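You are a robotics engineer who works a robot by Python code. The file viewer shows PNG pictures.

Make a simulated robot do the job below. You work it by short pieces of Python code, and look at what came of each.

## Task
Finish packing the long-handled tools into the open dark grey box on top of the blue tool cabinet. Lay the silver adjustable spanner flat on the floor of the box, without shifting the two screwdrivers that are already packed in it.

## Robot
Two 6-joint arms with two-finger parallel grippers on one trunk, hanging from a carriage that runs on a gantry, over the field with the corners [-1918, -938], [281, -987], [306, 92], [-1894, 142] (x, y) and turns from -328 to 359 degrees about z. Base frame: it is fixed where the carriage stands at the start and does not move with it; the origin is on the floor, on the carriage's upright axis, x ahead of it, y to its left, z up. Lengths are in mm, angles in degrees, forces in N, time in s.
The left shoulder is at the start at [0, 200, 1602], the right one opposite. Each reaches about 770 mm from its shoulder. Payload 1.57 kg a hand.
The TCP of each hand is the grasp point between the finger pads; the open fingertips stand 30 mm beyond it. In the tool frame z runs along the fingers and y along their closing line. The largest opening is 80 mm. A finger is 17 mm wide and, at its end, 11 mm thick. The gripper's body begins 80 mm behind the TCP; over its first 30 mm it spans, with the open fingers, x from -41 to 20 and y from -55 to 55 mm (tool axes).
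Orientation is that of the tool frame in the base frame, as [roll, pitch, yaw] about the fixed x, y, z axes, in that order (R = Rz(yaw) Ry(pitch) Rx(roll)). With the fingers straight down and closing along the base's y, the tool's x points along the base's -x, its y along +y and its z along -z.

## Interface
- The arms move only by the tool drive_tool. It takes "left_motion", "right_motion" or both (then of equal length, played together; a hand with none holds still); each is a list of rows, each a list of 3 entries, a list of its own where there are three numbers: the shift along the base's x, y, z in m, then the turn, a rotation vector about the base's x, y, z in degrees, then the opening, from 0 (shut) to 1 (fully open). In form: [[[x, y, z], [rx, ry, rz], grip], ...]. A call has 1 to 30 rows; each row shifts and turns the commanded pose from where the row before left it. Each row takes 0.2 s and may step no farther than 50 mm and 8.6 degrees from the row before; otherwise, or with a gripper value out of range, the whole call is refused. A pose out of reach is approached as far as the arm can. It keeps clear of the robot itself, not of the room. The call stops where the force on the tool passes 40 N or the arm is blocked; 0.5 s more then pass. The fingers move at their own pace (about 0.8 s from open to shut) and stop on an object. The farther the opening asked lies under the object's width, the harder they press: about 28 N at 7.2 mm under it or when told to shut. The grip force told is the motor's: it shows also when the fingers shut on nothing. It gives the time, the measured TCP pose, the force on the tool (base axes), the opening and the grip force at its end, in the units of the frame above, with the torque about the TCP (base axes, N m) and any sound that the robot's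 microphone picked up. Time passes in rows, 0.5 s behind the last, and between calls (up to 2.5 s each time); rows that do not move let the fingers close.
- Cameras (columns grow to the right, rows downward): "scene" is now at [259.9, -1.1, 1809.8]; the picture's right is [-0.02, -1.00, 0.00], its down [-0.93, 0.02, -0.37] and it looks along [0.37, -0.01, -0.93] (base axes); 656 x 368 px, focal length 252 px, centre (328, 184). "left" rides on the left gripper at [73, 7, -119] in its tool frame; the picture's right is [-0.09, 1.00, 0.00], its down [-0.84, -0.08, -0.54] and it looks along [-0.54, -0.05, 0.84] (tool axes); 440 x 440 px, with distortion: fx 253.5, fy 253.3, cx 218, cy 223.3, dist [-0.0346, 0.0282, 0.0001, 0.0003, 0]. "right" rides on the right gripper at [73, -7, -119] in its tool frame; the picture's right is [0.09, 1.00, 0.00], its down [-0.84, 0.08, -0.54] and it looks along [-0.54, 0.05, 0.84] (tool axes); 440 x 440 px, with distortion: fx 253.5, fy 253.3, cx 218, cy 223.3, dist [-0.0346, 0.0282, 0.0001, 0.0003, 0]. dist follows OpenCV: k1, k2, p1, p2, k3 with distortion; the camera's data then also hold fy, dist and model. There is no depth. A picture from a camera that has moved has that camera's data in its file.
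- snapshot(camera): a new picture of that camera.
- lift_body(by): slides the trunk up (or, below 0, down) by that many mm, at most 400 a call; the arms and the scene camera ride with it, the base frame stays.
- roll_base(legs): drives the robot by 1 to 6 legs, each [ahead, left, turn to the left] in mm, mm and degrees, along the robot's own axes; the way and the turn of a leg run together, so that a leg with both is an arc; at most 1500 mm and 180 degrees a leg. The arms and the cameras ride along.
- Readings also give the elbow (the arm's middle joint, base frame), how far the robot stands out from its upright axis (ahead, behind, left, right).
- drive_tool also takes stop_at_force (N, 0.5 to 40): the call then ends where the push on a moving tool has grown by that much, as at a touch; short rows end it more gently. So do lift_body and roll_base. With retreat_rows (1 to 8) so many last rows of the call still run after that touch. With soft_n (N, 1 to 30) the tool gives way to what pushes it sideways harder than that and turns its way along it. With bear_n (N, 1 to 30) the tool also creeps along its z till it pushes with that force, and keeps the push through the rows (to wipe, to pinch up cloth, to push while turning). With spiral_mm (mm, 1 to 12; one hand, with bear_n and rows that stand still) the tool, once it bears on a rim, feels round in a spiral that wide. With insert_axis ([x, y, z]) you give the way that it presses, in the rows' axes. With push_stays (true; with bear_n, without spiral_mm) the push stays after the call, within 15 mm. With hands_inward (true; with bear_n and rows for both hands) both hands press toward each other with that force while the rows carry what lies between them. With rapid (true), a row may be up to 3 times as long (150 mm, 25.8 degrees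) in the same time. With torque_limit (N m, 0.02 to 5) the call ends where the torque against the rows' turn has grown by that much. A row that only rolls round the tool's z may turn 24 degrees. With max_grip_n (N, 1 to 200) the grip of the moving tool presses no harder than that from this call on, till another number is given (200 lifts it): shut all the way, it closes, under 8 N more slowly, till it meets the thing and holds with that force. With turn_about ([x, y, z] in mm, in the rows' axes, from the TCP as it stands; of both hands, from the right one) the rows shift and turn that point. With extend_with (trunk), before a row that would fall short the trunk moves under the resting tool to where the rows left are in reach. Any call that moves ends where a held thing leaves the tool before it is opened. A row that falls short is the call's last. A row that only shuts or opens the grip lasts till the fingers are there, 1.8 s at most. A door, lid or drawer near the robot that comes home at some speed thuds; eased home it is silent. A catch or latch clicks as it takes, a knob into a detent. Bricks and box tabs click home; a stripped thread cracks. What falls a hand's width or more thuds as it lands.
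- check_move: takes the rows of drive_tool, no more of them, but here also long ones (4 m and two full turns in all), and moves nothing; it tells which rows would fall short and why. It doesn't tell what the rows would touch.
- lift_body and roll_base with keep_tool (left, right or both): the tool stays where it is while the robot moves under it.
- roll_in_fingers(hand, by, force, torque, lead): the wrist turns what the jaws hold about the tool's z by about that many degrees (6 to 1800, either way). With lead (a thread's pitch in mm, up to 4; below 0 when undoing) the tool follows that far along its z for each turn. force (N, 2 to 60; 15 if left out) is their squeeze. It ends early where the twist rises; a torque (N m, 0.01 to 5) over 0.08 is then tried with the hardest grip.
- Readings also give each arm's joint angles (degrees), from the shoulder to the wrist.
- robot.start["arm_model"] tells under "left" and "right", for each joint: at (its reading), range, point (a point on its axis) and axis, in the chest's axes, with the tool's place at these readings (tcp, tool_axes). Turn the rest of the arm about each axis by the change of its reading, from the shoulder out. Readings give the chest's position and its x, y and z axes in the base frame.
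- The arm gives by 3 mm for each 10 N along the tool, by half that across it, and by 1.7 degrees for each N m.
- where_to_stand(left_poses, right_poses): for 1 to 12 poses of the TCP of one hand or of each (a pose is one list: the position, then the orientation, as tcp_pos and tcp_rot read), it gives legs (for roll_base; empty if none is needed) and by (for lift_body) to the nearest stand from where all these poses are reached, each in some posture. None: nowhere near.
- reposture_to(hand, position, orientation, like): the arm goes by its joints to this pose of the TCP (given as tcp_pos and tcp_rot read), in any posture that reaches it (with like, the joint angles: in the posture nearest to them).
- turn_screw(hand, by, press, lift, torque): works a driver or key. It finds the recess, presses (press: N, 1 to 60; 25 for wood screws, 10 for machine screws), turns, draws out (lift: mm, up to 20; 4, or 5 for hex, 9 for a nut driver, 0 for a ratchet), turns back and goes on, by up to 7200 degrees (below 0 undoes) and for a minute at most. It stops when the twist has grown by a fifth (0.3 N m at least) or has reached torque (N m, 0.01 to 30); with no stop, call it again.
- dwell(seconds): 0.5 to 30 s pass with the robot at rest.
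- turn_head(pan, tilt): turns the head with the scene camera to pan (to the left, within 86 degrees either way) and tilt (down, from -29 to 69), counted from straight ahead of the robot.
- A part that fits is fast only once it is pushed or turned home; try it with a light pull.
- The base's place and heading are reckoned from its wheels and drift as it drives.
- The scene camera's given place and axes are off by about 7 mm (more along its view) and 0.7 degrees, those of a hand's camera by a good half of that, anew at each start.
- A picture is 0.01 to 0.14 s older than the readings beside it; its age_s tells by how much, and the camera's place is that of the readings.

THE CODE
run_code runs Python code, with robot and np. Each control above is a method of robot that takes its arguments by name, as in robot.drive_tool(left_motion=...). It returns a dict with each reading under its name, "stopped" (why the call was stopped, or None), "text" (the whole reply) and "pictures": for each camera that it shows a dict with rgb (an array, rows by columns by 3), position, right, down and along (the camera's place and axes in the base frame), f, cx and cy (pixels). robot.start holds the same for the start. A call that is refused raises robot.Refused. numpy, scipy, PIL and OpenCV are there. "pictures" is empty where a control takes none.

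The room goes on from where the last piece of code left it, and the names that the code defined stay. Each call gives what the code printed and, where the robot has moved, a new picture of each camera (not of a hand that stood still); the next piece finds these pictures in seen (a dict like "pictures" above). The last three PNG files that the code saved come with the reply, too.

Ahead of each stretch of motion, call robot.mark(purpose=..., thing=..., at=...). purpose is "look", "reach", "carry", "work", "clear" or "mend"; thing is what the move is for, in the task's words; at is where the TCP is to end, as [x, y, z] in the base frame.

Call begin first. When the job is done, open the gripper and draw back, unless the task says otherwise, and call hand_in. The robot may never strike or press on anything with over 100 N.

Request:
begin()

```text
The code runs in /workdir/runs/start0.
time_s: 0.0
left_tcp_pos: [320.9, 200.0, 1000.2]
left_tcp_rot: [179.9, 28.8, -180.0]
left_force: [0.1, -0.5, -0.3]
left_moment: [0.01, 0.0, 0.0]
left_width: 80.1
left_grasp_force: 0.1
left_joint angles: [0.0, -6.8, 0.0, 80.0, 0.0, -44.6, 0.1]
left_elbow: [-6.0, 199.9, 1296.2]
right_tcp_pos: [380.7, -113.2, 999.7]
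right_tcp_rot: [180.0, 0.1, 180.0]
right_force: [-0.5, 0.5, 0.2]
right_moment: [0.02, 0.01, 0.04]
right_width: 79.8
right_grasp_force: 0.0
right_joint angles: [-12.7, 39.0, 0.0, 16.0, 0.0, -55.0, 12.7]
right_elbow: [211.6, -153.3, 1388.4]
trunk travel left (down, up): [-601.0, 35.0]
robot x, y, heading: [0.7, 2.4, 0.1]
stands out: [425.0, 94.0, 263.0, 275.0]
chest position: [-0.0, -0.1, 1602.1]
chest axes: [[1.0, 0.0, 0.0], [0.0, 1.0, 0.0], [0.0, 0.0, 1.0]]
head pan, tilt: [-1.0, 68.1]
at 0 s; pictures: scene, right, left
```

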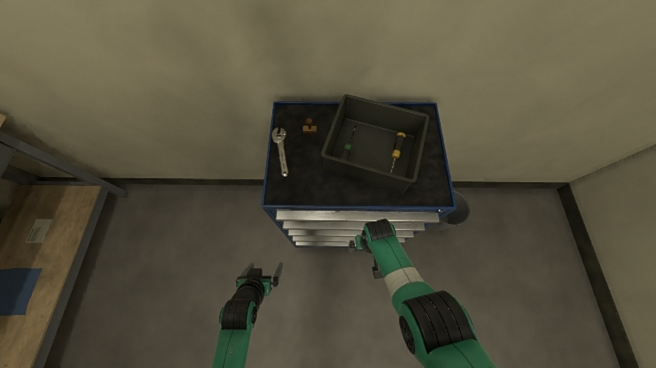

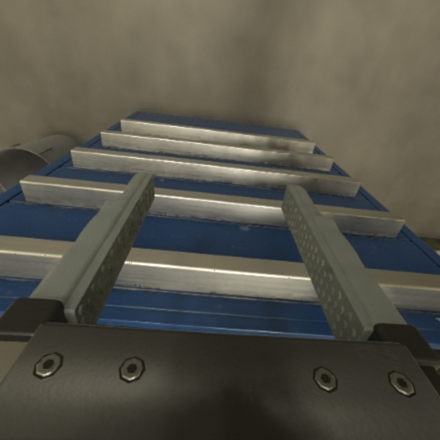

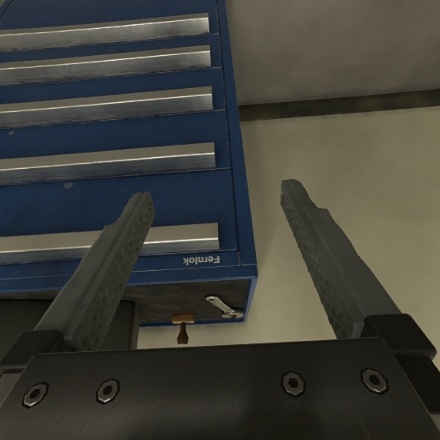

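```python
from PIL import Image
import cv2
st=robot.start
print(st.keys())
for k,v in st['pictures'].items():
    print(k,{a:b for a,b in v.items() if a!='rgb'})
print(st['arm_model'])
def crop(p,box,s,name):
    im=Image.fromarray(np.asarray(p['rgb']).astype(np.uint8)).crop(box)
    im=im.resize((im.width*s,im.height*s),Image.BICUBIC); im.save(name)
crop(st['pictures']['scene'],(250,80,470,250),5,'a.png')
crop(st['pictures']['left'],(0,220,300,380),4,'b.png')
```

```text
dict_keys(['stopped', 'text', 'time_s', 'left_tcp_pos', 'left_tcp_rot', 'left_force', 'left_moment', 'left_width', 'left_grasp_force', 'left_joint angles', 'left_elbow', 'right_tcp_pos', 'right_tcp_rot', 'right_force', 'right_moment', 'right_width', 'right_grasp_force', 'right_joint angles', 'right_elbow', 'trunk travel left (down, up)', 'robot x, y, heading', 'stands out', 'chest position', 'chest axes', 'head pan, tilt', 'pictures', 'arm_model'])
scene {'position': array([ 2.5990e+02, -1.1000e+00,  1.8098e+03]), 'right': array([-0.0174, -0.9998,  0.    ]), 'down': array([-0.9274,  0.0161, -0.3737]), 'along': array([ 0.3736, -0.0065, -0.9276]), 'f': 252.5, 'cx': 328.0, 'cy': 184.0, 'age_s': 0.048}
right {'position': array([ 308.8, -120.6, 1119.3]), 'right': array([-9.130e-02,  9.959e-01,  9.000e-04]), 'down': array([0.837 , 0.0762, 0.5419]), 'along': array([ 0.5396,  0.0502, -0.8404]), 'f': 253.5, 'cx': 218.0, 'cy': 223.3, 'fy': 253.3, 'dist': array([-0.0346,  0.0282,  0.0001,  0.0003,  0.    ]), 'model': 'radial', 'age_s': 0.021}
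left {'position': array([ 198.4,  206. , 1070.1]), 'right': array([0.0816, 0.9957, 0.0433]), 'down': array([ 0.4746, -0.077 ,  0.8768]), 'along': array([ 0.8764, -0.051 , -0.4788]), 'f': 253.5, 'cx': 218.0, 'cy': 223.3, 'fy': 253.3, 'dist': array([-0.0346,  0.0282,  0.0001,  0.0003,  0.    ]), 'model': 'radial', 'age_s': 0.046}
{'left': {'at': [-0.04, -6.78, 0.0, 80.05, -0.04, -44.6, 0.06], 'range': [[-107.0, 107.0], [-66.0, 124.0], [0.0, 0.0], [2.0, 147.0], [-164.0, 164.0], [-55.0, 115.0], [-172.0, 172.0]], 'point': [[0.0, 199.6, 95.2], [0.0, 199.6, 0.0], [-10.7, 199.6, -90.2], [-2.6, 199.6, -304.7], [59.8, 199.5, -358.4], [212.9, 199.4, -404.4], [246.5, 199.4, -465.8]], 'axis': [[0.0, 0.0, 1.0], [-0.0007, -1.0, 0.0], [0.0, 0.0, 0.0], [-0.0007, -1.0, 0.0], [-0.9577, 0.0007, 0.2879], [-0.001, -1.0, -0.0007], [-0.4798, -0.0002, 0.8774]], 'slides': [False, False, False, False, False, False, False], 'tcp': [320.9, 199.4, -601.8], 'tool_axes': [[-0.8774, 0.0002, -0.4798], [0.0001, 1.0, 0.0002], [0.4798, 0.0002, -0.8774]]}, 'right': {'at': [-12.69, 39.02, 0.0, 15.99, 0.0, -55.0, 12.69], 'range': [[-107.0, 107.0], [-66.0, 124.0], [0.0, 0.0], [2.0, 147.0], [-164.0, 164.0], [-55.0, 115.0], [-172.0, 172.0]], 'point': [[0.0, -199.6, 95.2], [0.0, -199.6, 0.0], [55.8, -187.0, -70.6], [211.4, -152.0, -214.3], [252.8, -142.6, -284.8], [380.6, -113.9, -376.5], [380.6, -113.9, -446.5]], 'axis': [[0.0, 0.0, -1.0], [0.2197, -0.9756, 0.0], [0.0, 0.0, 0.0], [0.2197, -0.9756, 0.0], [0.7992, 0.18, -0.5735], [0.2197, -0.9756, 0.0], [0.0001, 0.0, -1.0]], 'slides': [False, False, False, False, False, False, False], 'tcp': [380.6, -113.9, -601.5], 'tool_axes': [[-1.0, 0.0, -0.0001], [0.0, 1.0, 0.0], [0.0001, 0.0, -1.0]]}}
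at 0 s; pictures: a.png, b.png
```

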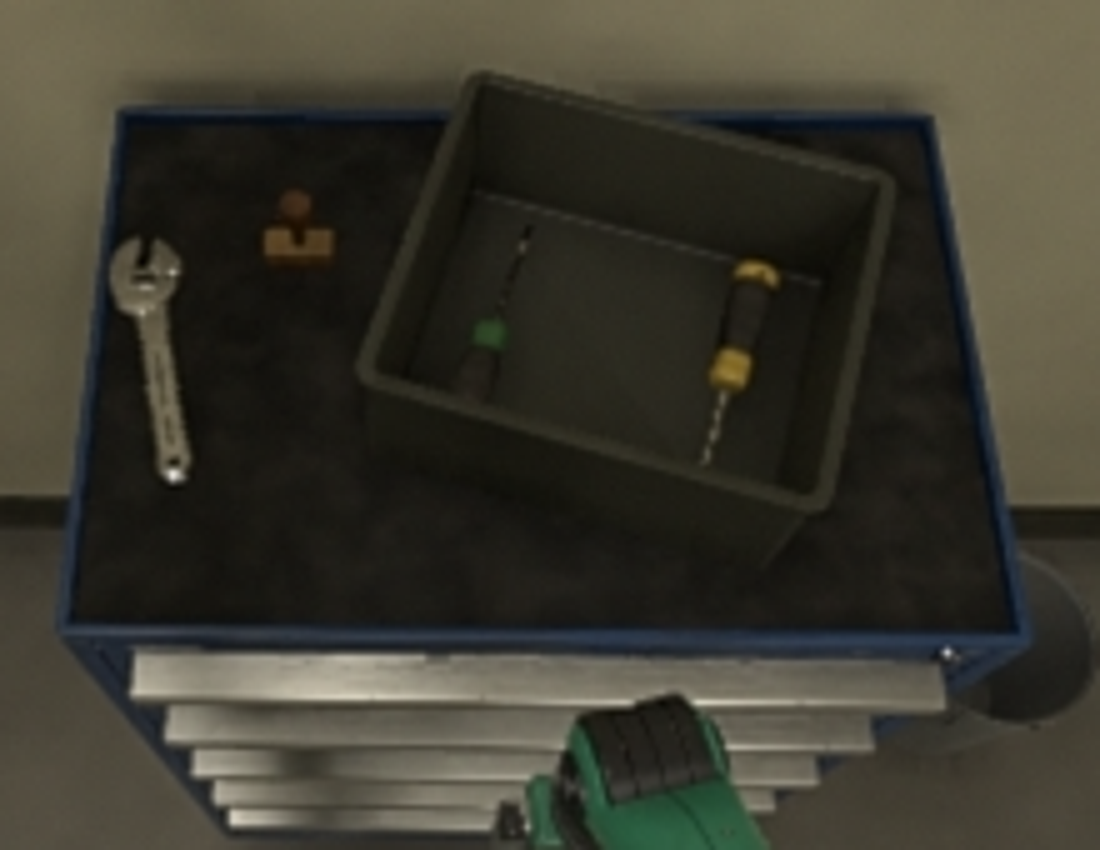

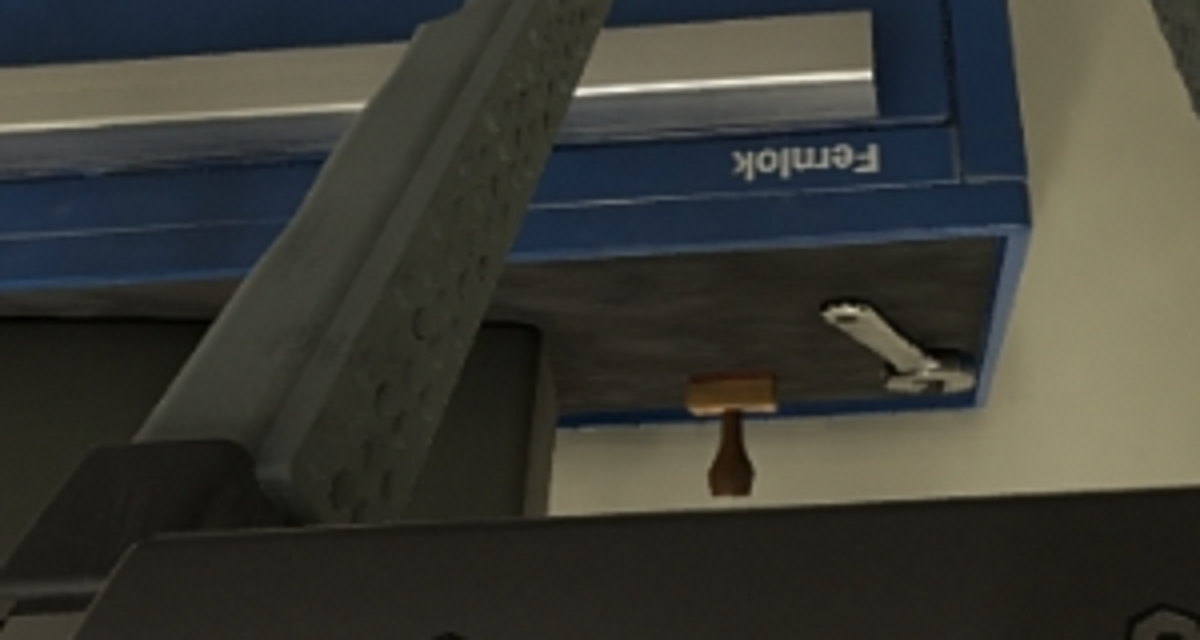

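```python
def ray(p,u,v):
    if 'dist' in p:
        K=np.array([[p['f'],0,p['cx']],[0,p['fy'],p['cy']],[0,0,1]])
        x,y=cv2.undistortPoints(np.array([[[u,v]]],float),K,np.array(p['dist']))[0,0]
    else:
        x,y=(u-p['cx'])/p['f'],(v-p['cy'])/p['f']
    d=x*np.array(p['right'])+y*np.array(p['down'])+np.array(p['along'])
    return np.array(p['position'],float),d/np.linalg.norm(d)
def tri(*obs):
    A=np.zeros((3,3));b=np.zeros(3);rs=[ray(*o) for o in obs]
    for o,d in rs:
        M=np.eye(3)-np.outer(d,d);A+=M;b+=M@o
    X=np.linalg.solve(A,b)
    return X.round(1),[round(float(np.linalg.norm(np.cross(X-o,d))),1) for o,d in rs]
def onz(p,u,v,z):
    o,d=ray(p,u,v);return (o+d*(z-o[2])/d[2]).round(1)
def proj(p,X):
    X=np.atleast_2d(np.array(X,float))-p['position']
    c=np.stack([X@p['right'],X@p['down'],X@p['along']],1)
    K=np.array([[p['f'],0,p['cx']],[0,p.get('fy',p['f']),p['cy']],[0,0,1]])
    return cv2.projectPoints(c,np.zeros(3),np.zeros(3),K,np.array(p.get('dist',np.zeros(5))))[0][:,0]
S0=st['pictures']['scene'];L0=st['pictures']['left']
for n,a,b in [('FL',(262.4,206),(257,277)),('BL',(274,102),(246.3,321.3)),('hole',(284.8,172.6),(211.8,299.3)),('stampL',(303,131),(172,322)),('head',(279,136),(232.5,315.5))]:
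    print(n,tri((S0,*a),(L0,*b)))
```

```text
FL (array([518.6, 227.2, 975.9]), [6.9, 6.9])
BL (array([966.8, 218.8, 972.2]), [9.6, 9.6])
hole (array([646. , 156.1, 973.2]), [6.7, 6.7])
stampL (array([801.4,  70. , 992.5]), [15.5, 15.5])
head (array([797.9, 185.8, 979.5]), [7.9, 7.9])
at 0 s; pictures: none, as the robot has not moved
```

```python
def c5(x,y): return (250+x/5-0.5,80+y/5-0.5)
for z in (1090,1110,1130,1150):
    P=[onz(S0,*c5(*q),z) for q in [(475,68),(898,175),(828,514),(354,380)]]
    print(z,P,[np.linalg.norm(P[i]-P[(i+1)%4]).round() for i in range(4)])
for n,q in dict(nr=(760,570),nl=(365,447),ifl=(472,192),ifr=(822,282),gtip=(528,228),ggreen=(490,333),gend=(475,398),yend=(758,265),yfr=(730,385),ytip=(705,462),sp_end=(175,485),sp_hole=(174,463),sp_neck=(150,315),sp_head=(146,275),sp_tip=(145,237),stamp=(299,250)).items():
    print(n,onz(S0,*c5(*q),975))
im=np.asarray(S0['rgb']).astype(float)
ims=[im]+[np.asarray(robot.snapshot(camera='scene')['pictures']['scene']['rgb']).astype(float) for i in range(5)]
m=np.mean(ims,0)
g=(255*(m/255)**0.6).clip(0,255)
crop({'rgb':g},(260,85,445,215),6,'a.png')
```

```text
1090 [array([ 901. ,  -71.6, 1090. ]), array([ 802.7, -360. , 1090. ]), array([ 550.8, -274.6, 1090. ]), array([ 649.1,   16.9, 1090. ])] [np.float64(305.0), np.float64(266.0), np.float64(308.0), np.float64(267.0)]
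1110 [array([ 883.2,  -69.6, 1110. ]), array([ 787.6, -350. , 1110. ]), array([ 542.7, -267. , 1110. ]), array([ 638.3,   16.4, 1110. ])] [np.float64(296.0), np.float64(259.0), np.float64(299.0), np.float64(260.0)]
1130 [array([ 865.3,  -67.6, 1130. ]), array([ 772.5, -340.1, 1130. ]), array([ 534.6, -259.4, 1130. ]), array([ 627.5,   15.9, 1130. ])] [np.float64(288.0), np.float64(251.0), np.float64(291.0), np.float64(252.0)]
1150 [array([ 847.5,  -65.7, 1150. ]), array([ 757.4, -330.1, 1150. ]), array([ 526.5, -251.8, 1150. ]), array([ 616.7,   15.4, 1150. ])] [np.float64(279.0), np.float64(244.0), np.float64(282.0), np.float64(245.0)]
nr [ 555.7 -264.3  975. ]
nl [655.9  12.1 975. ]
ifl [878.9 -75.2 975. ]
ifr [ 790.5 -342.   975. ]
gtip [ 844.  -117.9  975. ]
ggreen [749.8 -83.6 975. ]
gend [694.7 -69.9 975. ]
yend [ 806.8 -294.5  975. ]
yfr [ 702.2 -260.4  975. ]
ytip [ 639.6 -234.9  975. ]
sp_end [628.  149.4 975. ]
sp_hole [645.5 151.  975. ]
sp_neck [770.1 175.2 975. ]
sp_head [805.9 180.2 975. ]
sp_tip [840.9 182.9 975. ]
stamp [826.7  62.1 975. ]
at 0 s; pictures: a.png
```

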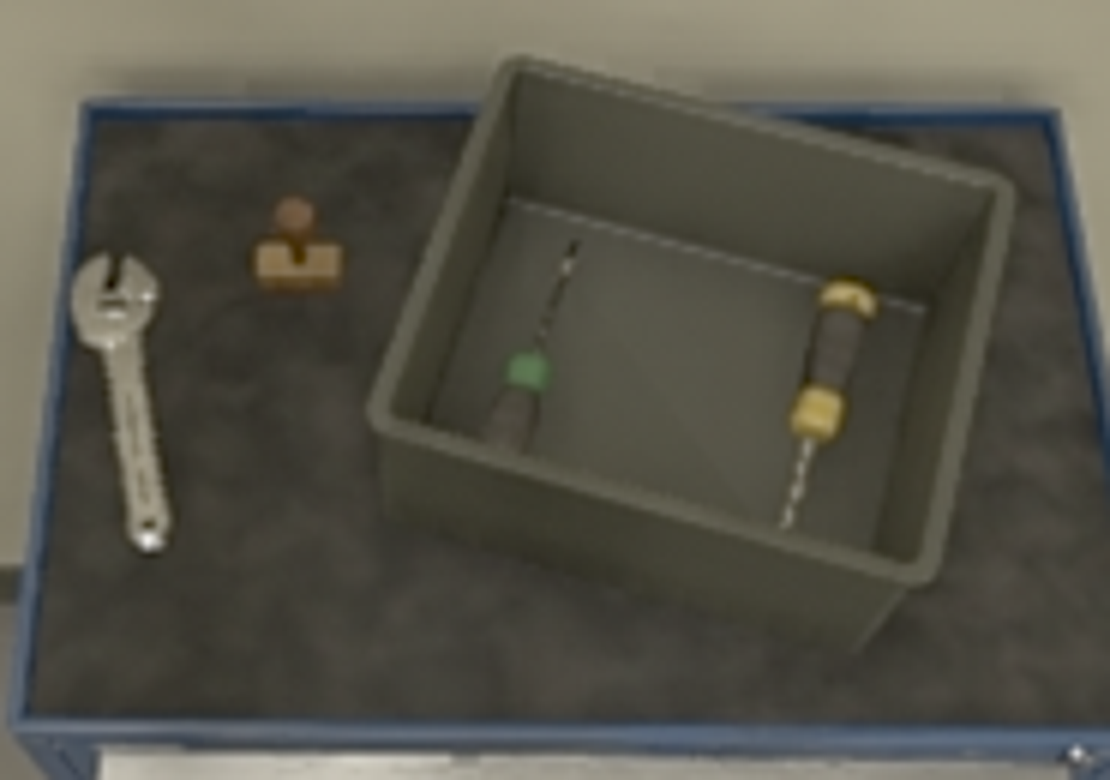

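```python
crop({'rgb':g},(200,205,440,345),5,'a.png')
from scipy.spatial.transform import Rotation as Rot
from scipy.optimize import least_squares
AM=st['arm_model']
def fk(q,side='left',pts=False):
    m=AM[side];R=np.eye(3);t=np.zeros(3);P=[]
    for i in range(7):
        ax=np.array(m['axis'][i]);p=np.array(m['point'][i])
        P.append(R@p+t)
        if np.linalg.norm(ax)<.5: continue
        Ri=Rot.from_rotvec(ax/np.linalg.norm(ax)*np.radians(q[i]-m['at'][i])).as_matrix()
        t=t+R@(p-Ri@p);R=R@Ri
    T=R@np.array(m['tcp'])+t;A=R@np.array(m['tool_axes']).T
    return (T,A,P) if pts else (T,A)
def Rz(a): return Rot.from_euler('z',a,degrees=True).as_matrix()
def toolR(yaw,th): return Rot.from_euler('xyz',[180,th,180+yaw],degrees=True).as_matrix()
print(toolR(0,28.8).round(3), fk(AM['left']['at'])[1].round(3))
idx=[0,1,3,4,5,6]
def ik(pos,R,base,zc,q0=None,side='left'):
    B=Rz(base[2]);p=B.T@(np.array(pos)-[base[0],base[1],zc]);Rr=B.T@R
    q0=np.array(AM[side]['at'] if q0 is None else q0,float)
    def f(x):
        q=np.zeros(7);q[idx]=x;T,A=fk(q,side)
        return np.r_[T-p,200*Rot.from_matrix(A@Rr.T).as_rotvec()]
    r=least_squares(f,q0[idx]);q=np.zeros(7);q[idx]=r.x
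    return q.round(1),round(float(np.linalg.norm(r.fun)),1)
for sx in (380,400,420,440):
  base=(sx-173,-100,-60)
  for th in (8,12,15):
    print(sx,th,ik([752,172,1002],toolR(9,th),base,1637,[80,10,0,50,0,-45,0]),ik([748,-180,1005],toolR(-19,th),base,1637,[30,10,0,50,0,-45,0]))
print(robot.where_to_stand(left_poses=[[752,172,1002,180,12,189],[748,-180,1005,180,12,161]])['text'])
print(robot.where_to_stand(left_poses=[[752,172,1002,180,0,189],[748,-180,1005,180,0,161]])['text'])
```

```text
[[-0.876  0.     0.482]
 [ 0.     1.     0.   ]
 [-0.482  0.    -0.876]] [[-0.877  0.     0.48 ]
 [ 0.     1.     0.   ]
 [-0.48   0.    -0.877]]
380 8 (array([ 86.1,  35.6,   0. ,  14.4,   3.4, -40.1, -19.4]), 15.7) (array([ 33.4,  35.8,   0. ,  14.4,  -1.5, -40.4,   8.6]), 13.0)
380 12 (array([ 86.8,  34.6,   0. ,  14.4,   5.9, -36.5, -22.1]), 9.3) (array([ 33.1,  34.8,   0. ,  14.4,  -2.7, -36.5,   9.9]), 6.2)
380 15 (array([ 87.3,  33.8,   0. ,  14.4,   8.3, -33.6, -24.6]), 5.0) (array([ 32.8,  34. ,   0. ,  14.4,  -3.8, -33.4,  11.1]), 1.5)
400 8 (array([ 87.5,  34.7,   0. ,  14.4,   3.8, -40.8, -21.2]), 5.5) (array([ 32. ,  35. ,   0. ,  14.4,  -1.9, -41. ,  10.3]), 2.9)
400 12 (array([ 88.3,  30.7,   0. ,  21.2,   6.1, -40.7, -23.5]), 0.0) (array([ 31.6,  27.2,   0. ,  29.3,  -2.8, -44.7,  11.2]), 0.0)
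400 15 (array([ 89. ,  25.3,   0. ,  31.1,   7.5, -42.5, -24.9]), 0.0) (array([ 31.3,  23.1,   0. ,  36.1,  -3.6, -44.4,  12. ]), 0.0)
420 8 (array([ 89.1,  26.8,   0. ,  30. ,   3.6, -49.3, -22.2]), 0.0) (array([ 30.4,  25. ,   0. ,  34.3,  -1.9, -51.4,  11.7]), 0.0)
420 12 (array([ 90. ,  21.6,   0. ,  38.7,   5.6, -49.2, -24.3]), 0.0) (array([ 29.9,  20.1,   0. ,  42.1,  -3. , -50.5,  12.7]), 0.0)
420 15 (array([ 90.7,  18.7,   0. ,  42.9,   7.4, -47.8, -26. ]), 0.0) (array([ 29.5,  17.3,   0. ,  46.1,  -3.9, -48.7,  13.7]), 0.0)
440 8 (array([ 90.8,  19.9,   0. ,  42.4,   3.6, -55. , -23.6]), 0.0) (array([ 28.7,  18.9,   0. ,  45. ,  -2. , -56.1,  13.4]), 0.0)
440 12 (array([ 91.8,  16.2,   0. ,  47.8,   5.8, -53. , -25.9]), 0.0) (array([ 28.1,  15.1,   0. ,  50.3,  -3.3, -53.8,  14.6]), 0.0)
440 15 (array([ 92.7,  13.8,   0. ,  50.7,   7.7, -50.9, -27.8]), 0.0) (array([ 27.6,  12.6,   0. ,  53.3,  -4.4, -51.4,  15.7]), 0.0)
legs: None
by: None
legs: None
by: None
at 0 s; pictures: scene, a.png
```

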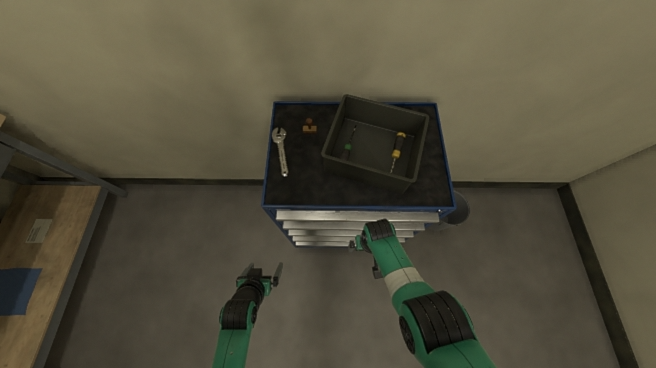

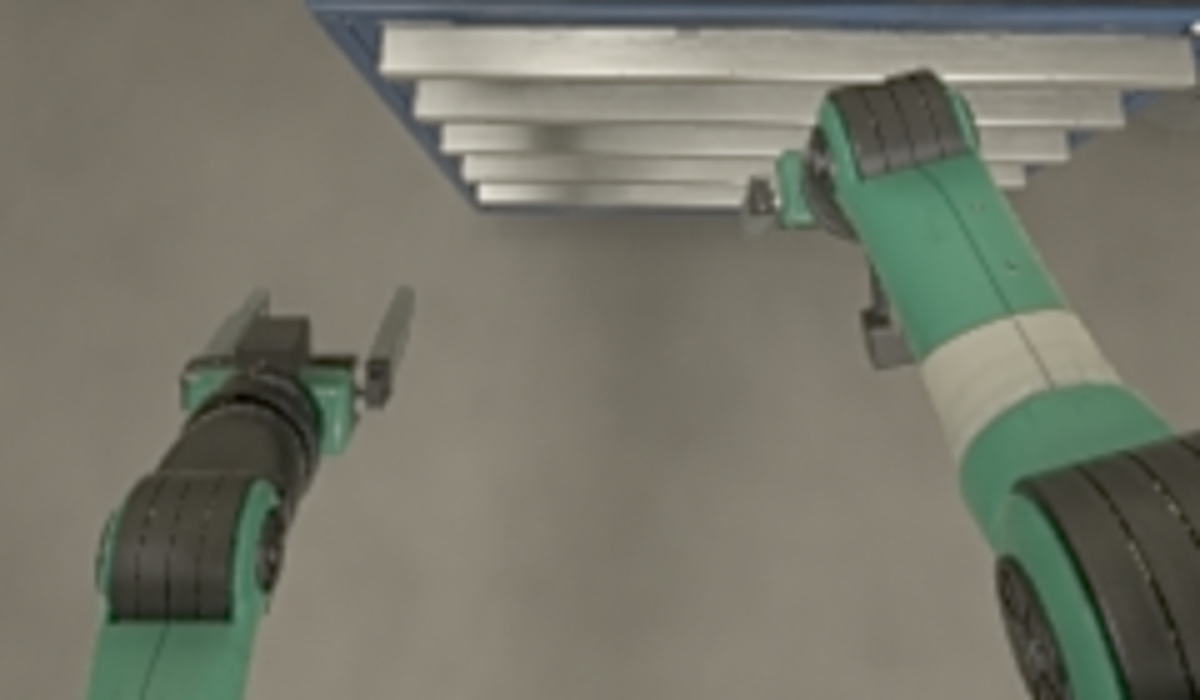

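```python
R0=st['pictures']['right']
print(proj(S0,R0['position']),(proj(S0,R0['position'])+.5-[200,205])*5)
for z in (1120,1135,1150): print(onz(S0,200+872/5-.5,205+368/5-.5,z),onz(S0,200+863/5-.5,205+312/5-.5,z))
Rl=toolR(0,28.8);T=np.array(st['left_tcp_pos'])
for y in (-45,45): print((proj(S0,T+Rl@[0,y,30])+.5-[200,205])*5)
for y in (45,): print((proj(S0,np.array(st['right_tcp_pos'])+toolR(0,0)@[0,y,30])+.5-[200,205])*5)
for th in (12,20,25,30,35):
  print(th,robot.where_to_stand(left_poses=[[752,172,1002,180,th,189],[748,-180,1005,180,th,161]])['text'].replace('\n',' '),'|',robot.where_to_stand(left_poses=[[752,172,1002,180,th,189]])['text'].replace('\n',' '),'|',robot.where_to_stand(right_poses=[[752,172,1002,180,th,189]])['text'].replace('\n',' '))
# handles
print(tri((S0,*c5(131,697)),(L0,218,239)))
```

```text
[[373.41385803 264.68855345]] [[869.56929015 300.94276725]]
[ 275.9 -118.9 1120. ] [ 303.3 -116.6 1120. ]
[ 275.6 -116.4 1135. ] [ 302.4 -114.1 1135. ]
[ 275.2 -113.8 1150. ] [ 301.4 -111.6 1150. ]
[[394.91977242 282.77321453]]
[[253.08343208 285.33537055]]
[[741.96505538 204.89682753]]
12 legs: None by: None | legs: None by: None | legs: None by: None
20 legs: None by: None | legs: None by: None | legs: [[302.0, -64.9, 0.0], [0.0, 0.0, 60.0]] by: -200.0
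25 legs: None by: None | legs: [[305.4, 89.3, 0.0], [0.0, 0.0, -60.0]] by: 0.0 | legs: [[303.5, 1.6, 0.0], [0.0, 0.0, 30.0]] by: -300.0
30 legs: None by: None | legs: [[305.4, 89.3, 0.0]] by: -300.0 | legs: [[305.4, 89.3, 0.0]] by: -400.0
35 legs: None by: None | legs: [[275.0, 90.0, 0.0]] by: -200.0 | legs: [[305.4, 89.3, 0.0]] by: -300.0
(array([483.3, 184.3, 935.2]), [4.3, 4.3])
at 0 s; pictures: scene
```

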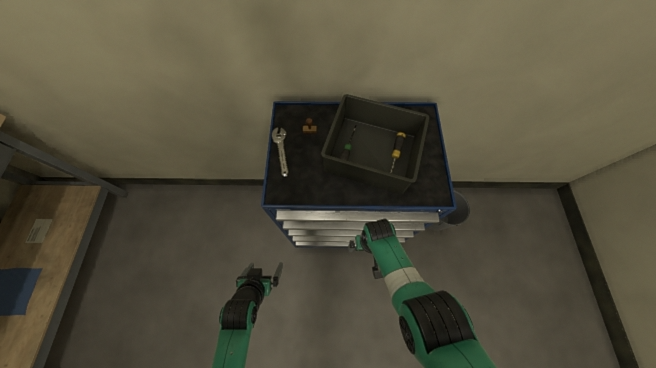

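```python
robot.mark(purpose="reach",thing="silver adjustable spanner",at=[506,392,1035])
r=robot.lift_body(by=35); print(r['stopped'],r['right_tcp_pos'])
r=robot.roll_base(legs=[[271,-74,67]]); print(r['stopped'])
r=robot.turn_head(pan=-75,tilt=69); print(r['text'])
```

```text
None [380.2, -114.3, 1034.7]
None
time_s: 6.6
left_tcp_pos: [193.7, 456.0, 1035.1]
left_tcp_rot: [-180.0, 28.7, -112.9]
left_force: [0.3, 0.4, -0.6]
left_moment: [-0.01, -0.01, 0.0]
left_width: 80.1
left_grasp_force: 0.1
left_joint angles: [0.0, -6.8, 0.0, 80.0, 0.0, -44.6, 0.0]
left_elbow: [64.3, 158.5, 1332.6]
right_tcp_pos: [504.7, 389.5, 1034.7]
right_tcp_rot: [180.0, -0.1, -112.9]
right_force: [-0.2, 1.0, -0.6]
right_moment: [0.0, -0.02, 0.0]
right_width: 79.8
right_grasp_force: 0.0
right_joint angles: [-12.7, 39.0, 0.0, 16.0, 0.0, -55.1, 12.7]
right_elbow: [474.2, 218.2, 1420.8]
trunk travel left (down, up): [-636.0, 0.0]
robot x, y, heading: [251.7, 83.1, 67.2]
stands out: [425.0, 94.0, 263.0, 275.0]
chest position: [252.4, 83.6, 1636.0]
chest axes: [[0.3894, 0.921, 0.0], [-0.921, 0.3894, 0.0], [0.0, 0.0, 1.0]]
head pan, tilt: [-74.9, 68.7]
at 7 s; pictures: scene, right, left
```

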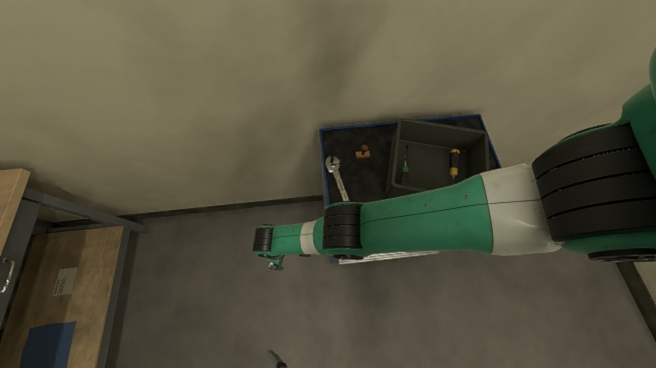

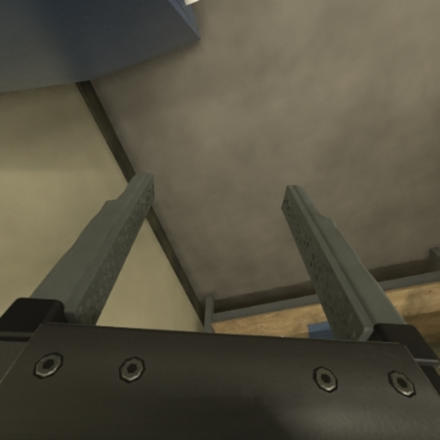

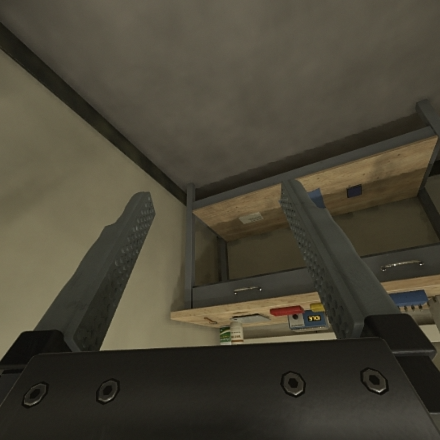

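```python
def avg(cam,n=5,gam=0.6):
    ps=[robot.snapshot(camera=cam)['pictures'][cam] for i in range(n)]
    p=dict(ps[0]);m=np.mean([np.asarray(q['rgb']).astype(float) for q in ps],0)
    p['raw']=m;p['rgb']=(255*(m/255)**gam).clip(0,255);return p
S1=avg('scene');print({a:b for a,b in S1.items() if a not in('rgb','raw')})
crop(S1,(310,100,510,220),6,'a.png')
cur=r
```

```text
{'position': array([ 388.4,  259.8, 1844.2]), 'right': array([-0.1364, -0.9907,  0.    ]), 'down': array([-0.9228,  0.127 , -0.3637]), 'along': array([ 0.3603, -0.0496, -0.9315]), 'f': 252.5, 'cx': 328.0, 'cy': 184.0, 'age_s': 0.052}
at 7 s; pictures: a.png
```

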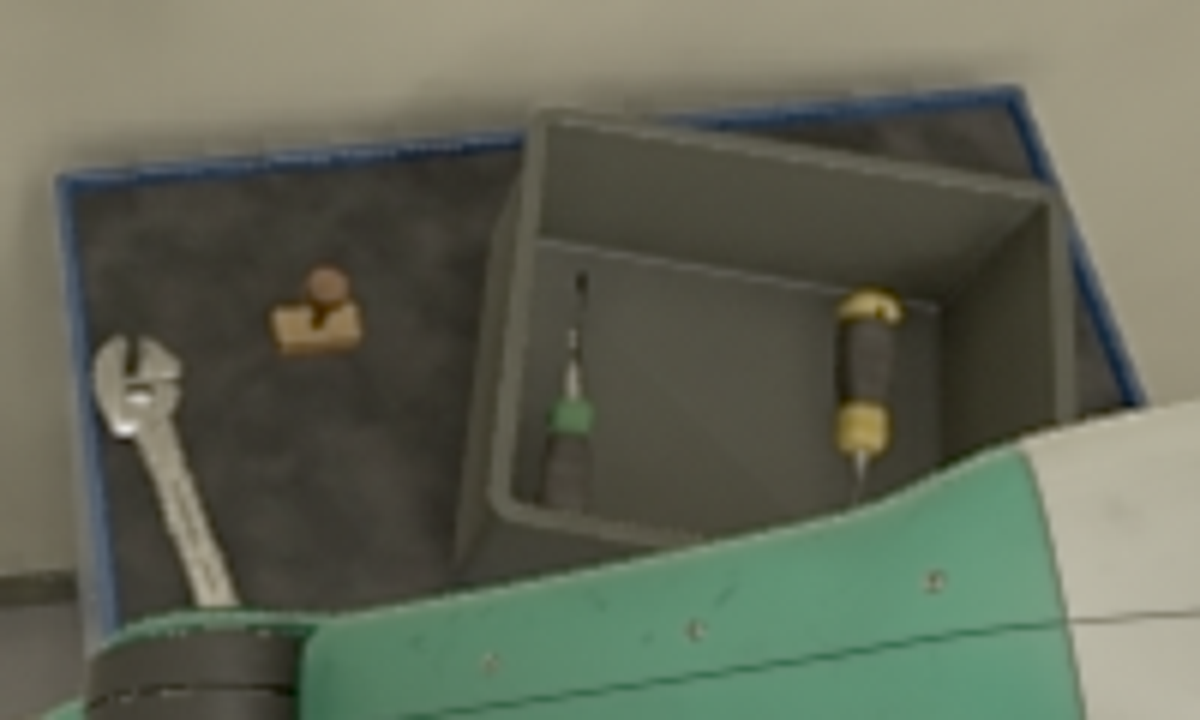

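```python
def a0(x,y): return (260+x/6-.5,85+y/6-.5)
def a1(x,y): return (310+x/6-.5,100+y/6-.5)
M=dict(BL=((82,101),(57,176)),BR=((1059,110),(1020,86)),rimFL=((513,63),(540,115)),rimFR=((1005,185),(1056,194)),rimNL=((378,420),(501,506)),floorFR=((924,309),(940,305)),gtip=((576,241),(582,271)),green=((528,371),(572,416)),yel=((817,412),(863,428)),worm=((115,311),(139,397)),knob=((295,213),(326,285)),botNL=((381,506),(455,563)))
for k,(a,b) in M.items(): print(k,tri((S0,*a0(*a)),(S1,*a1(*b))))
base=(252.4,83.6,67.08)
for p,yaw,th in [([759,179,1002],9,11),([752,-171,1005],-19,11),([742,176,1060],9,24),([742,176,1045],9,20),([735,176,1080],9,30)]:
    print(p,th,ik(p,toolR(yaw,th),base,1636,[40,25,0,35,0,-45,0],'right'))
```

```text
BL (array([977.3, 215.8, 960.3]), [0.9, 0.9])
BR (array([ 956.9, -462. ,  962.1]), [0.3, 0.3])
rimFL (array([ 903.7,  -74. , 1075.8]), [1.0, 1.0])
rimFR (array([ 799.6, -352.4, 1089. ]), [0.4, 0.4])
rimNL (array([ 655.4,   10.3, 1083.3]), [0.9, 0.9])
floorFR (array([ 792.4, -341.9,  971.3]), [0.0, 0.0])
gtip (array([ 854.5, -121.1,  962.1]), [0.6, 0.6])
green (array([746.1, -82.7, 977.5]), [1.2, 1.2])
yel (array([ 712.5, -260.5,  979.4]), [1.3, 1.3])
worm (array([804.8, 183.6, 960.9]), [1.9, 1.9])
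knob (array([ 838.3,   62.3, 1017.6]), [1.7, 1.7])
botNL (array([661.4,   9.8, 966.5]), [1.3, 1.3])
[759, 179, 1002] 11 (array([ 36.4,  19.7,   0. ,  42.5,  -5.1, -52.1,  24.5]), 0.0)
[752, -171, 1005] 11 (array([ 97.7,  17.2,   0. ,  47.5,   2.7, -54. , -13. ]), 0.0)
[742, 176, 1060] 24 (array([ 31.2,   0.9,   0. ,  80.5, -12.2, -60.3,  31. ]), 0.0)
[742, 176, 1045] 20 (array([ 32.5,   4.2,   0. ,  74.3,  -9.7, -60.6,  29. ]), 0.0)
[735, 176, 1080] 30 (array([ 28. ,  -4.2,   0. ,  88.5, -17. , -58.9,  35.7]), 0.0)
at 7 s; pictures: none, as the robot has not moved
```

```python
def state(r):
    B=np.array(r['chest axes']).T;c=np.array(r['chest position'])
    return (c[0],c[1],np.degrees(np.arctan2(B[1,0],B[0,0]))),c[2]
def pose(r): return np.array(r['right_tcp_pos'],float),Rot.from_euler('xyz',r['right_tcp_rot'],degrees=True).as_matrix()
base,zc=state(cur)
def wfk(q):
    T,A=fk(q,'right');B=Rz(base[2]);return B@T+[base[0],base[1],zc],B@A
def ease(n):
    t=np.linspace(0,1,n+1);return t*t*(3-2*t)
def rows_of(poses,grips):
    out=[]
    for (p0,R0),(p1,R1),g in zip(poses[:-1],poses[1:],grips):
        out.append([((np.array(p1)-p0)/1000).tolist(),Rot.from_matrix(R1@R0.T).as_rotvec(degrees=True).tolist(),float(g)])
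    return out
q0=np.array(cur['right_joint angles']);print(wfk(q0)[0],cur['right_tcp_pos'])
q0,_=ik(*pose(cur),base,zc,q0+[0,-2,0,4,0,0,0],'right');print(q0,_)
q1,e=ik([757,179,1052],toolR(9,24),base,zc,[40,25,0,35,0,-45,0],'right');print(q1,e)
n=12
P=[wfk(q0+(q1-q0)*s) for s in ease(n)]
P[0]=pose(cur)
for p,R in P: print(p.round(),Rot.from_matrix(R).as_euler('xyz',degrees=True).round(1))
rows=rows_of(P,np.linspace(1,.55,n))
print(max(np.linalg.norm(x[0]) for x in rows),max(np.linalg.norm(x[1]) for x in rows))
print(robot.check_move(right_motion=rows)['text'])
```

```text
[ 505.36163609  389.28480365 1034.39451978] [504.7, 389.5, 1034.7]
[-12.8  38.3   0.   17.6   0.  -56.   12.8] 0.0
[ 32.5   4.3   0.   74.4 -12.  -57.4  30.2] 0.0
[ 505.  390. 1035.] [ 1.800e+02 -1.000e-01 -1.129e+02]
[ 511.  388. 1033.] [-179.9    0.4 -114. ]
[ 530.  385. 1031.] [-179.6    1.6 -117.1]
[ 558.  378. 1027.] [-179.3    3.5 -121.7]
[ 591.  365. 1025.] [-179.     6.  -127.5]
[ 627.  346. 1023.] [-178.7    8.8 -134.2]
[ 662.  321. 1024.] [-178.6   11.8 -141.3]
[ 693.  291. 1027.] [-178.7   14.8 -148.5]
[ 718.  259. 1033.] [-178.9   17.6 -155.4]
[ 736.  229. 1039.] [-179.3   20.2 -161.5]
[ 748.  203. 1045.] [-179.6   22.2 -166.5]
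[ 755.  186. 1050.] [-179.9   23.5 -169.8]
[ 757.  179. 1052.] [ 180.   24. -171.]
0.04314177096558224 7.792359114478691
right hand would fall short: row 4, 5, 6, 7, 8, 9, 10, 11, 12 (row 4: joint 3 at its end (1 is at the shoulder); short by 24.0 mm and 4.0 degrees; no clear posture reaches the last pose from here; it does with the tool turned by [-14.0, -2.0, -6.0] degrees about the base axes; with extend_with the robot looks for a place from which the rows are in reach)
at 7 s; pictures: scene
```

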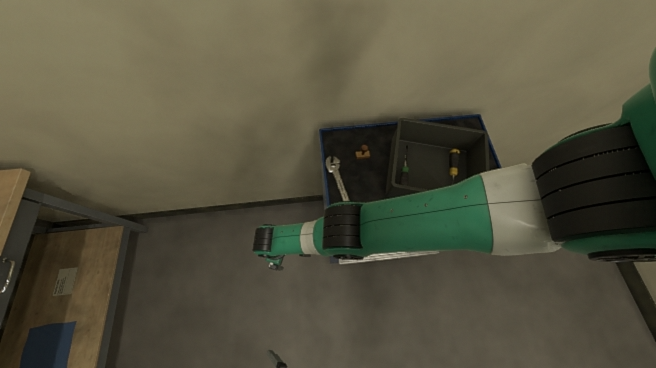

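```python
for z,th in [(1052,28),(1052,31),(1045,27),(1040,26),(1020,20),(1000,13),(995,11),(995,9)]:
    print(z,th,ik([757,179,z],toolR(9,th),base,zc,[40,25,0,35,0,-45,0],'right'))
q0=np.array(cur['right_joint angles'])
q1,e=ik([757,179,1048],toolR(9,29),base,zc,[40,25,0,35,0,-45,0],'right');print(q1,e)
P=[wfk(q0+(q1-q0)*s) for s in ease(n)]
P[0]=pose(cur)
for p,R in P: print(p.round(),Rot.from_matrix(R).as_euler('xyz',degrees=True).round(1))
rows=rows_of(P,np.linspace(1,.55,n))
print(max(np.linalg.norm(x[0]) for x in rows),max(np.linalg.norm(x[1]) for x in rows))
print(robot.check_move(right_motion=rows)['text'])
P2=P+[(np.array([757,179,1048-53*s]),toolR(9,29-18*s)) for s in ease(5)[1:]]
print(robot.check_move(right_motion=rows_of(P2,[.55]*17))['text'])
```

```text
1052 28 (array([ 31.2,   2.2,   0. ,  75.2, -15.4, -53. ,  33.5]), 0.0)
1052 31 (array([ 30.2,   0.8,   0. ,  75.3, -18.4, -49.7,  36.6]), 0.0)
1045 27 (array([ 31.5,   3.2,   0. ,  72.6, -14.9, -52.3,  33.2]), 0.0)
1040 26 (array([ 31.9,   4.2,   0. ,  70.6, -14.2, -52. ,  32.8]), 0.0)
1020 20 (array([ 33.7,   9.6,   0. ,  60.5, -10.3, -52.2,  29.4]), 0.0)
1000 13 (array([ 35.7,  17.8,   0. ,  44.6,  -6.4, -50.5,  25.9]), 0.0)
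995 11 (array([ 36.2,  21. ,   0. ,  38.2,  -5.4, -49.1,  25.1]), 0.0)
995 9 (array([ 36.7,  23.3,   0. ,  34.4,  -4.3, -49.4,  23.9]), 0.0)
[ 30.9   2.    0.   73.9 -16.6 -50.9  34.9] 0.0
[ 505.  390. 1035.] [ 1.800e+02 -1.000e-01 -1.129e+02]
[ 512.  388. 1033.] [-179.8    0.4 -114. ]
[ 531.  385. 1029.] [-179.4    1.9 -117.1]
[ 559.  378. 1024.] [-178.9    4.3 -121.7]
[ 592.  365. 1020.] [-178.4    7.2 -127.5]
[ 628.  345. 1018.] [-178.1   10.6 -134.2]
[ 663.  320. 1018.] [-177.9   14.2 -141.3]
[ 694.  290. 1021.] [-178.    17.8 -148.5]
[ 719.  258. 1026.] [-178.3   21.3 -155.3]
[ 737.  228. 1033.] [-178.8   24.3 -161.5]
[ 748.  202. 1040.] [-179.4   26.8 -166.5]
[ 755.  185. 1046.] [-179.8   28.4 -169.8]
[ 757.  179. 1048.] [-180.    29.  -171.1]
0.043129823327685 8.029225798645683
right hand would fall short: row 4, 5, 6, 7, 8, 9, 10, 11, 12 (row 4: joint 3 at its end (1 is at the shoulder); short by 12.0 mm and 2.0 degrees; another posture of the arm reaches the last pose; with extend_with the robot looks for a place from which the rows are in reach)
every row is in reach
at 7 s; pictures: scene
```

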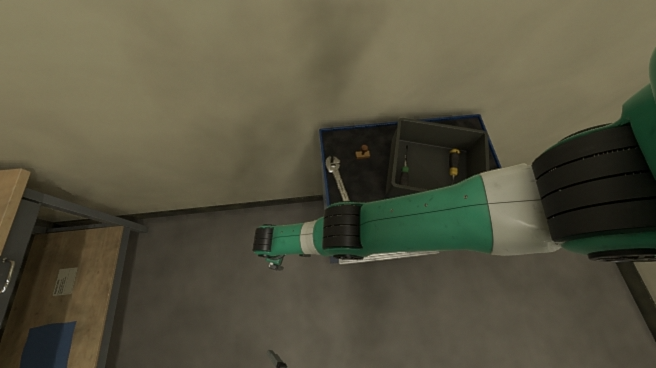

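```python
def appr(lead,n=13):
    P=[]
    for t,s in zip(np.linspace(0,1,n+1),ease(n)):
        q=q0+(q1-q0)*s
        q[5]+=lead*np.sin(np.pi*t**0.6)**1.5
        P.append(wfk(q))
    P[0]=pose(cur);return P
for lead in (5,8,11):
    P=appr(lead);rows=rows_of(P,np.linspace(1,.55,13))
    print(lead,[int(p[2]) for p,R in P],[int(Rot.from_matrix(R).as_euler('xyz',degrees=True)[1]) for p,R in P],max(np.linalg.norm(x[0]) for x in rows),max(np.linalg.norm(x[1]) for x in rows))
    for i in range(4): print('  ',robot.check_move(right_motion=rows)['text'][:150])
```

```text
5 [1034, 1033, 1030, 1027, 1024, 1021, 1021, 1022, 1026, 1031, 1037, 1042, 1046, 1047] [0, 2, 5, 8, 10, 13, 16, 19, 21, 24, 26, 27, 28, 28] 0.0417142874381932 7.213178982130326
   right hand would fall short: row 5, 6, 7, 8, 9, 10, 11, 12, 13 (row 5: joint 3 at its end (1 is at the shoulder); short by 38.0 mm and 7.0 degrees; an
   right hand would fall short: row 5, 6, 7, 8, 9, 10, 11, 12, 13 (row 5: joint 3 at its end (1 is at the shoulder); short by 38.0 mm and 7.0 degrees; an
   right hand would fall short: row 5, 6, 7, 8, 9, 10, 11, 12, 13 (row 5: joint 3 at its end (1 is at the shoulder); short by 38.0 mm and 7.0 degrees; an
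   right hand would fall short: row 5, 6, 7, 8, 9, 10, 11, 12, 13 (row 5: joint 3 at its end (1 is at the shoulder); short by 38.0 mm and 7.0 degrees; an
8 [1034, 1033, 1031, 1029, 1026, 1024, 1024, 1025, 1028, 1033, 1038, 1043, 1046, 1047] [0, 4, 7, 10, 13, 16, 19, 21, 23, 25, 26, 28, 28, 28] 0.0427448551635893 7.091251438521144
   every row is in reach
   every row is in reach
   every row is in reach
   every row is in reach
11 [1034, 1034, 1033, 1031, 1029, 1028, 1027, 1028, 1031, 1035, 1039, 1044, 1047, 1047] [0, 5, 10, 13, 16, 19, 21, 23, 25, 26, 27, 28, 28, 28] 0.043793630555101666 6.986047225983621
   every row is in reach
   every row is in reach
   every row is in reach
   every row is in reach
at 7 s; pictures: scene
```

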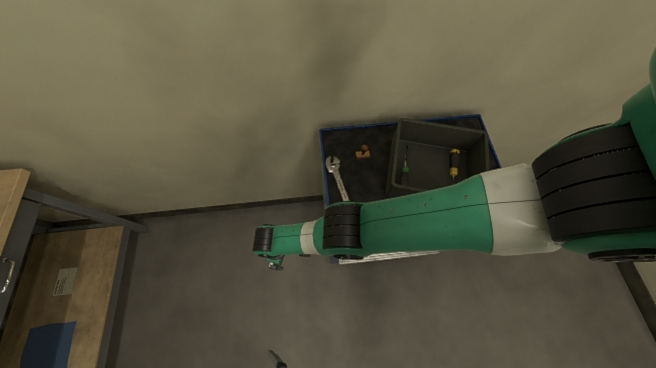

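```python
P=appr(11);rows=rows_of(P,np.linspace(1,.55,13))
robot.mark(purpose="reach",thing="silver adjustable spanner",at=[757,179,1048])
cur=robot.drive_tool(right_motion=rows[:4]);print(cur['stopped'],cur['right_tcp_pos'],P[4][0].round(),cur['right_joint angles'],cur['chest position'])
if cur['stopped'] is None and cur['right_joint angles'][3]>22:
    cur=robot.drive_tool(right_motion=rows[4:])
print(cur['text'])
```

```text
None [594.4, 410.7, 1030.2] [ 594.  410. 1030.] [-2.8, 31.1, 0.0, 28.5, -3.7, -43.1, 17.8] [252.0, 84.5, 1635.8]
time_s: 10.2
left_tcp_pos: [193.8, 456.1, 1035.1]
left_tcp_rot: [-180.0, 28.7, -112.9]
left_force: [-0.6, -0.9, 0.2]
left_moment: [0.0, -0.01, 0.0]
left_width: 80.1
left_grasp_force: 0.0
left_joint angles: [0.0, -6.8, 0.0, 80.3, 0.0, -44.8, 0.0]
left_elbow: [69.2, 159.1, 1331.6]
right_tcp_pos: [758.7, 178.0, 1047.1]
right_tcp_rot: [179.9, 28.9, -171.1]
right_force: [0.9, 0.0, -0.6]
right_moment: [0.01, 0.0, 0.0]
right_width: 43.9
right_grasp_force: 0.0
right_joint angles: [31.3, 2.3, 0.0, 73.5, -16.3, -50.8, 34.5]
right_elbow: [471.1, 34.2, 1334.6]
right joints allow a turn about the tool's z of: [130.0, -200.0]
trunk travel left (down, up): [-636.0, 0.0]
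robot x, y, heading: [251.7, 83.1, 67.2]
stands out: [343.0, 94.0, 263.0, 465.0]
chest position: [252.0, 84.5, 1635.8]
chest axes: [[0.3894, 0.9211, 0.0], [-0.9211, 0.3894, 0.0], [0.0, 0.0, 1.0]]
head pan, tilt: [-74.9, 68.7]
at 10 s; pictures: scene, right
```

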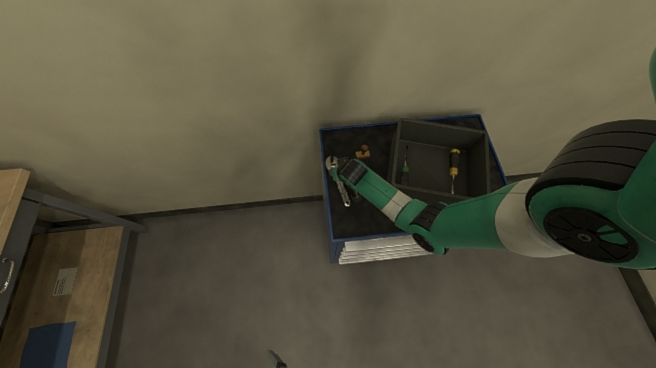

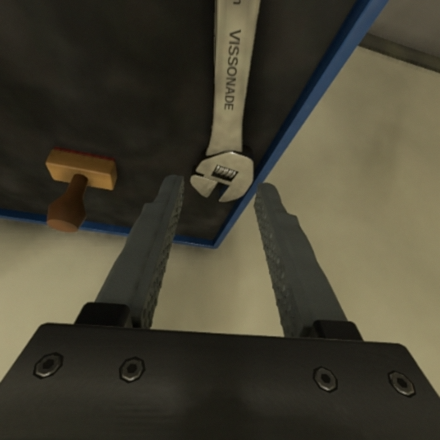

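```python
H1=avg('right');S2=avg('scene')
print({a:b for a,b in H1.items() if a not in('rgb','raw')})
crop(H1,(20,0,340,270),4,'a.png')
crop(S2,(310,100,510,250),6,'b.png')
```

```text
{'position': array([ 638. ,  153.5, 1117. ]), 'right': array([-0.2345,  0.9711, -0.0436]), 'down': array([0.455 , 0.1493, 0.8779]), 'along': array([ 0.8591,  0.186 , -0.4769]), 'f': 253.5, 'cx': 218.0, 'cy': 223.3, 'fy': 253.3, 'dist': array([-0.0346,  0.0282,  0.0001,  0.0003,  0.    ]), 'model': 'radial', 'age_s': 0.05}
at 10 s; pictures: a.png, b.png
```

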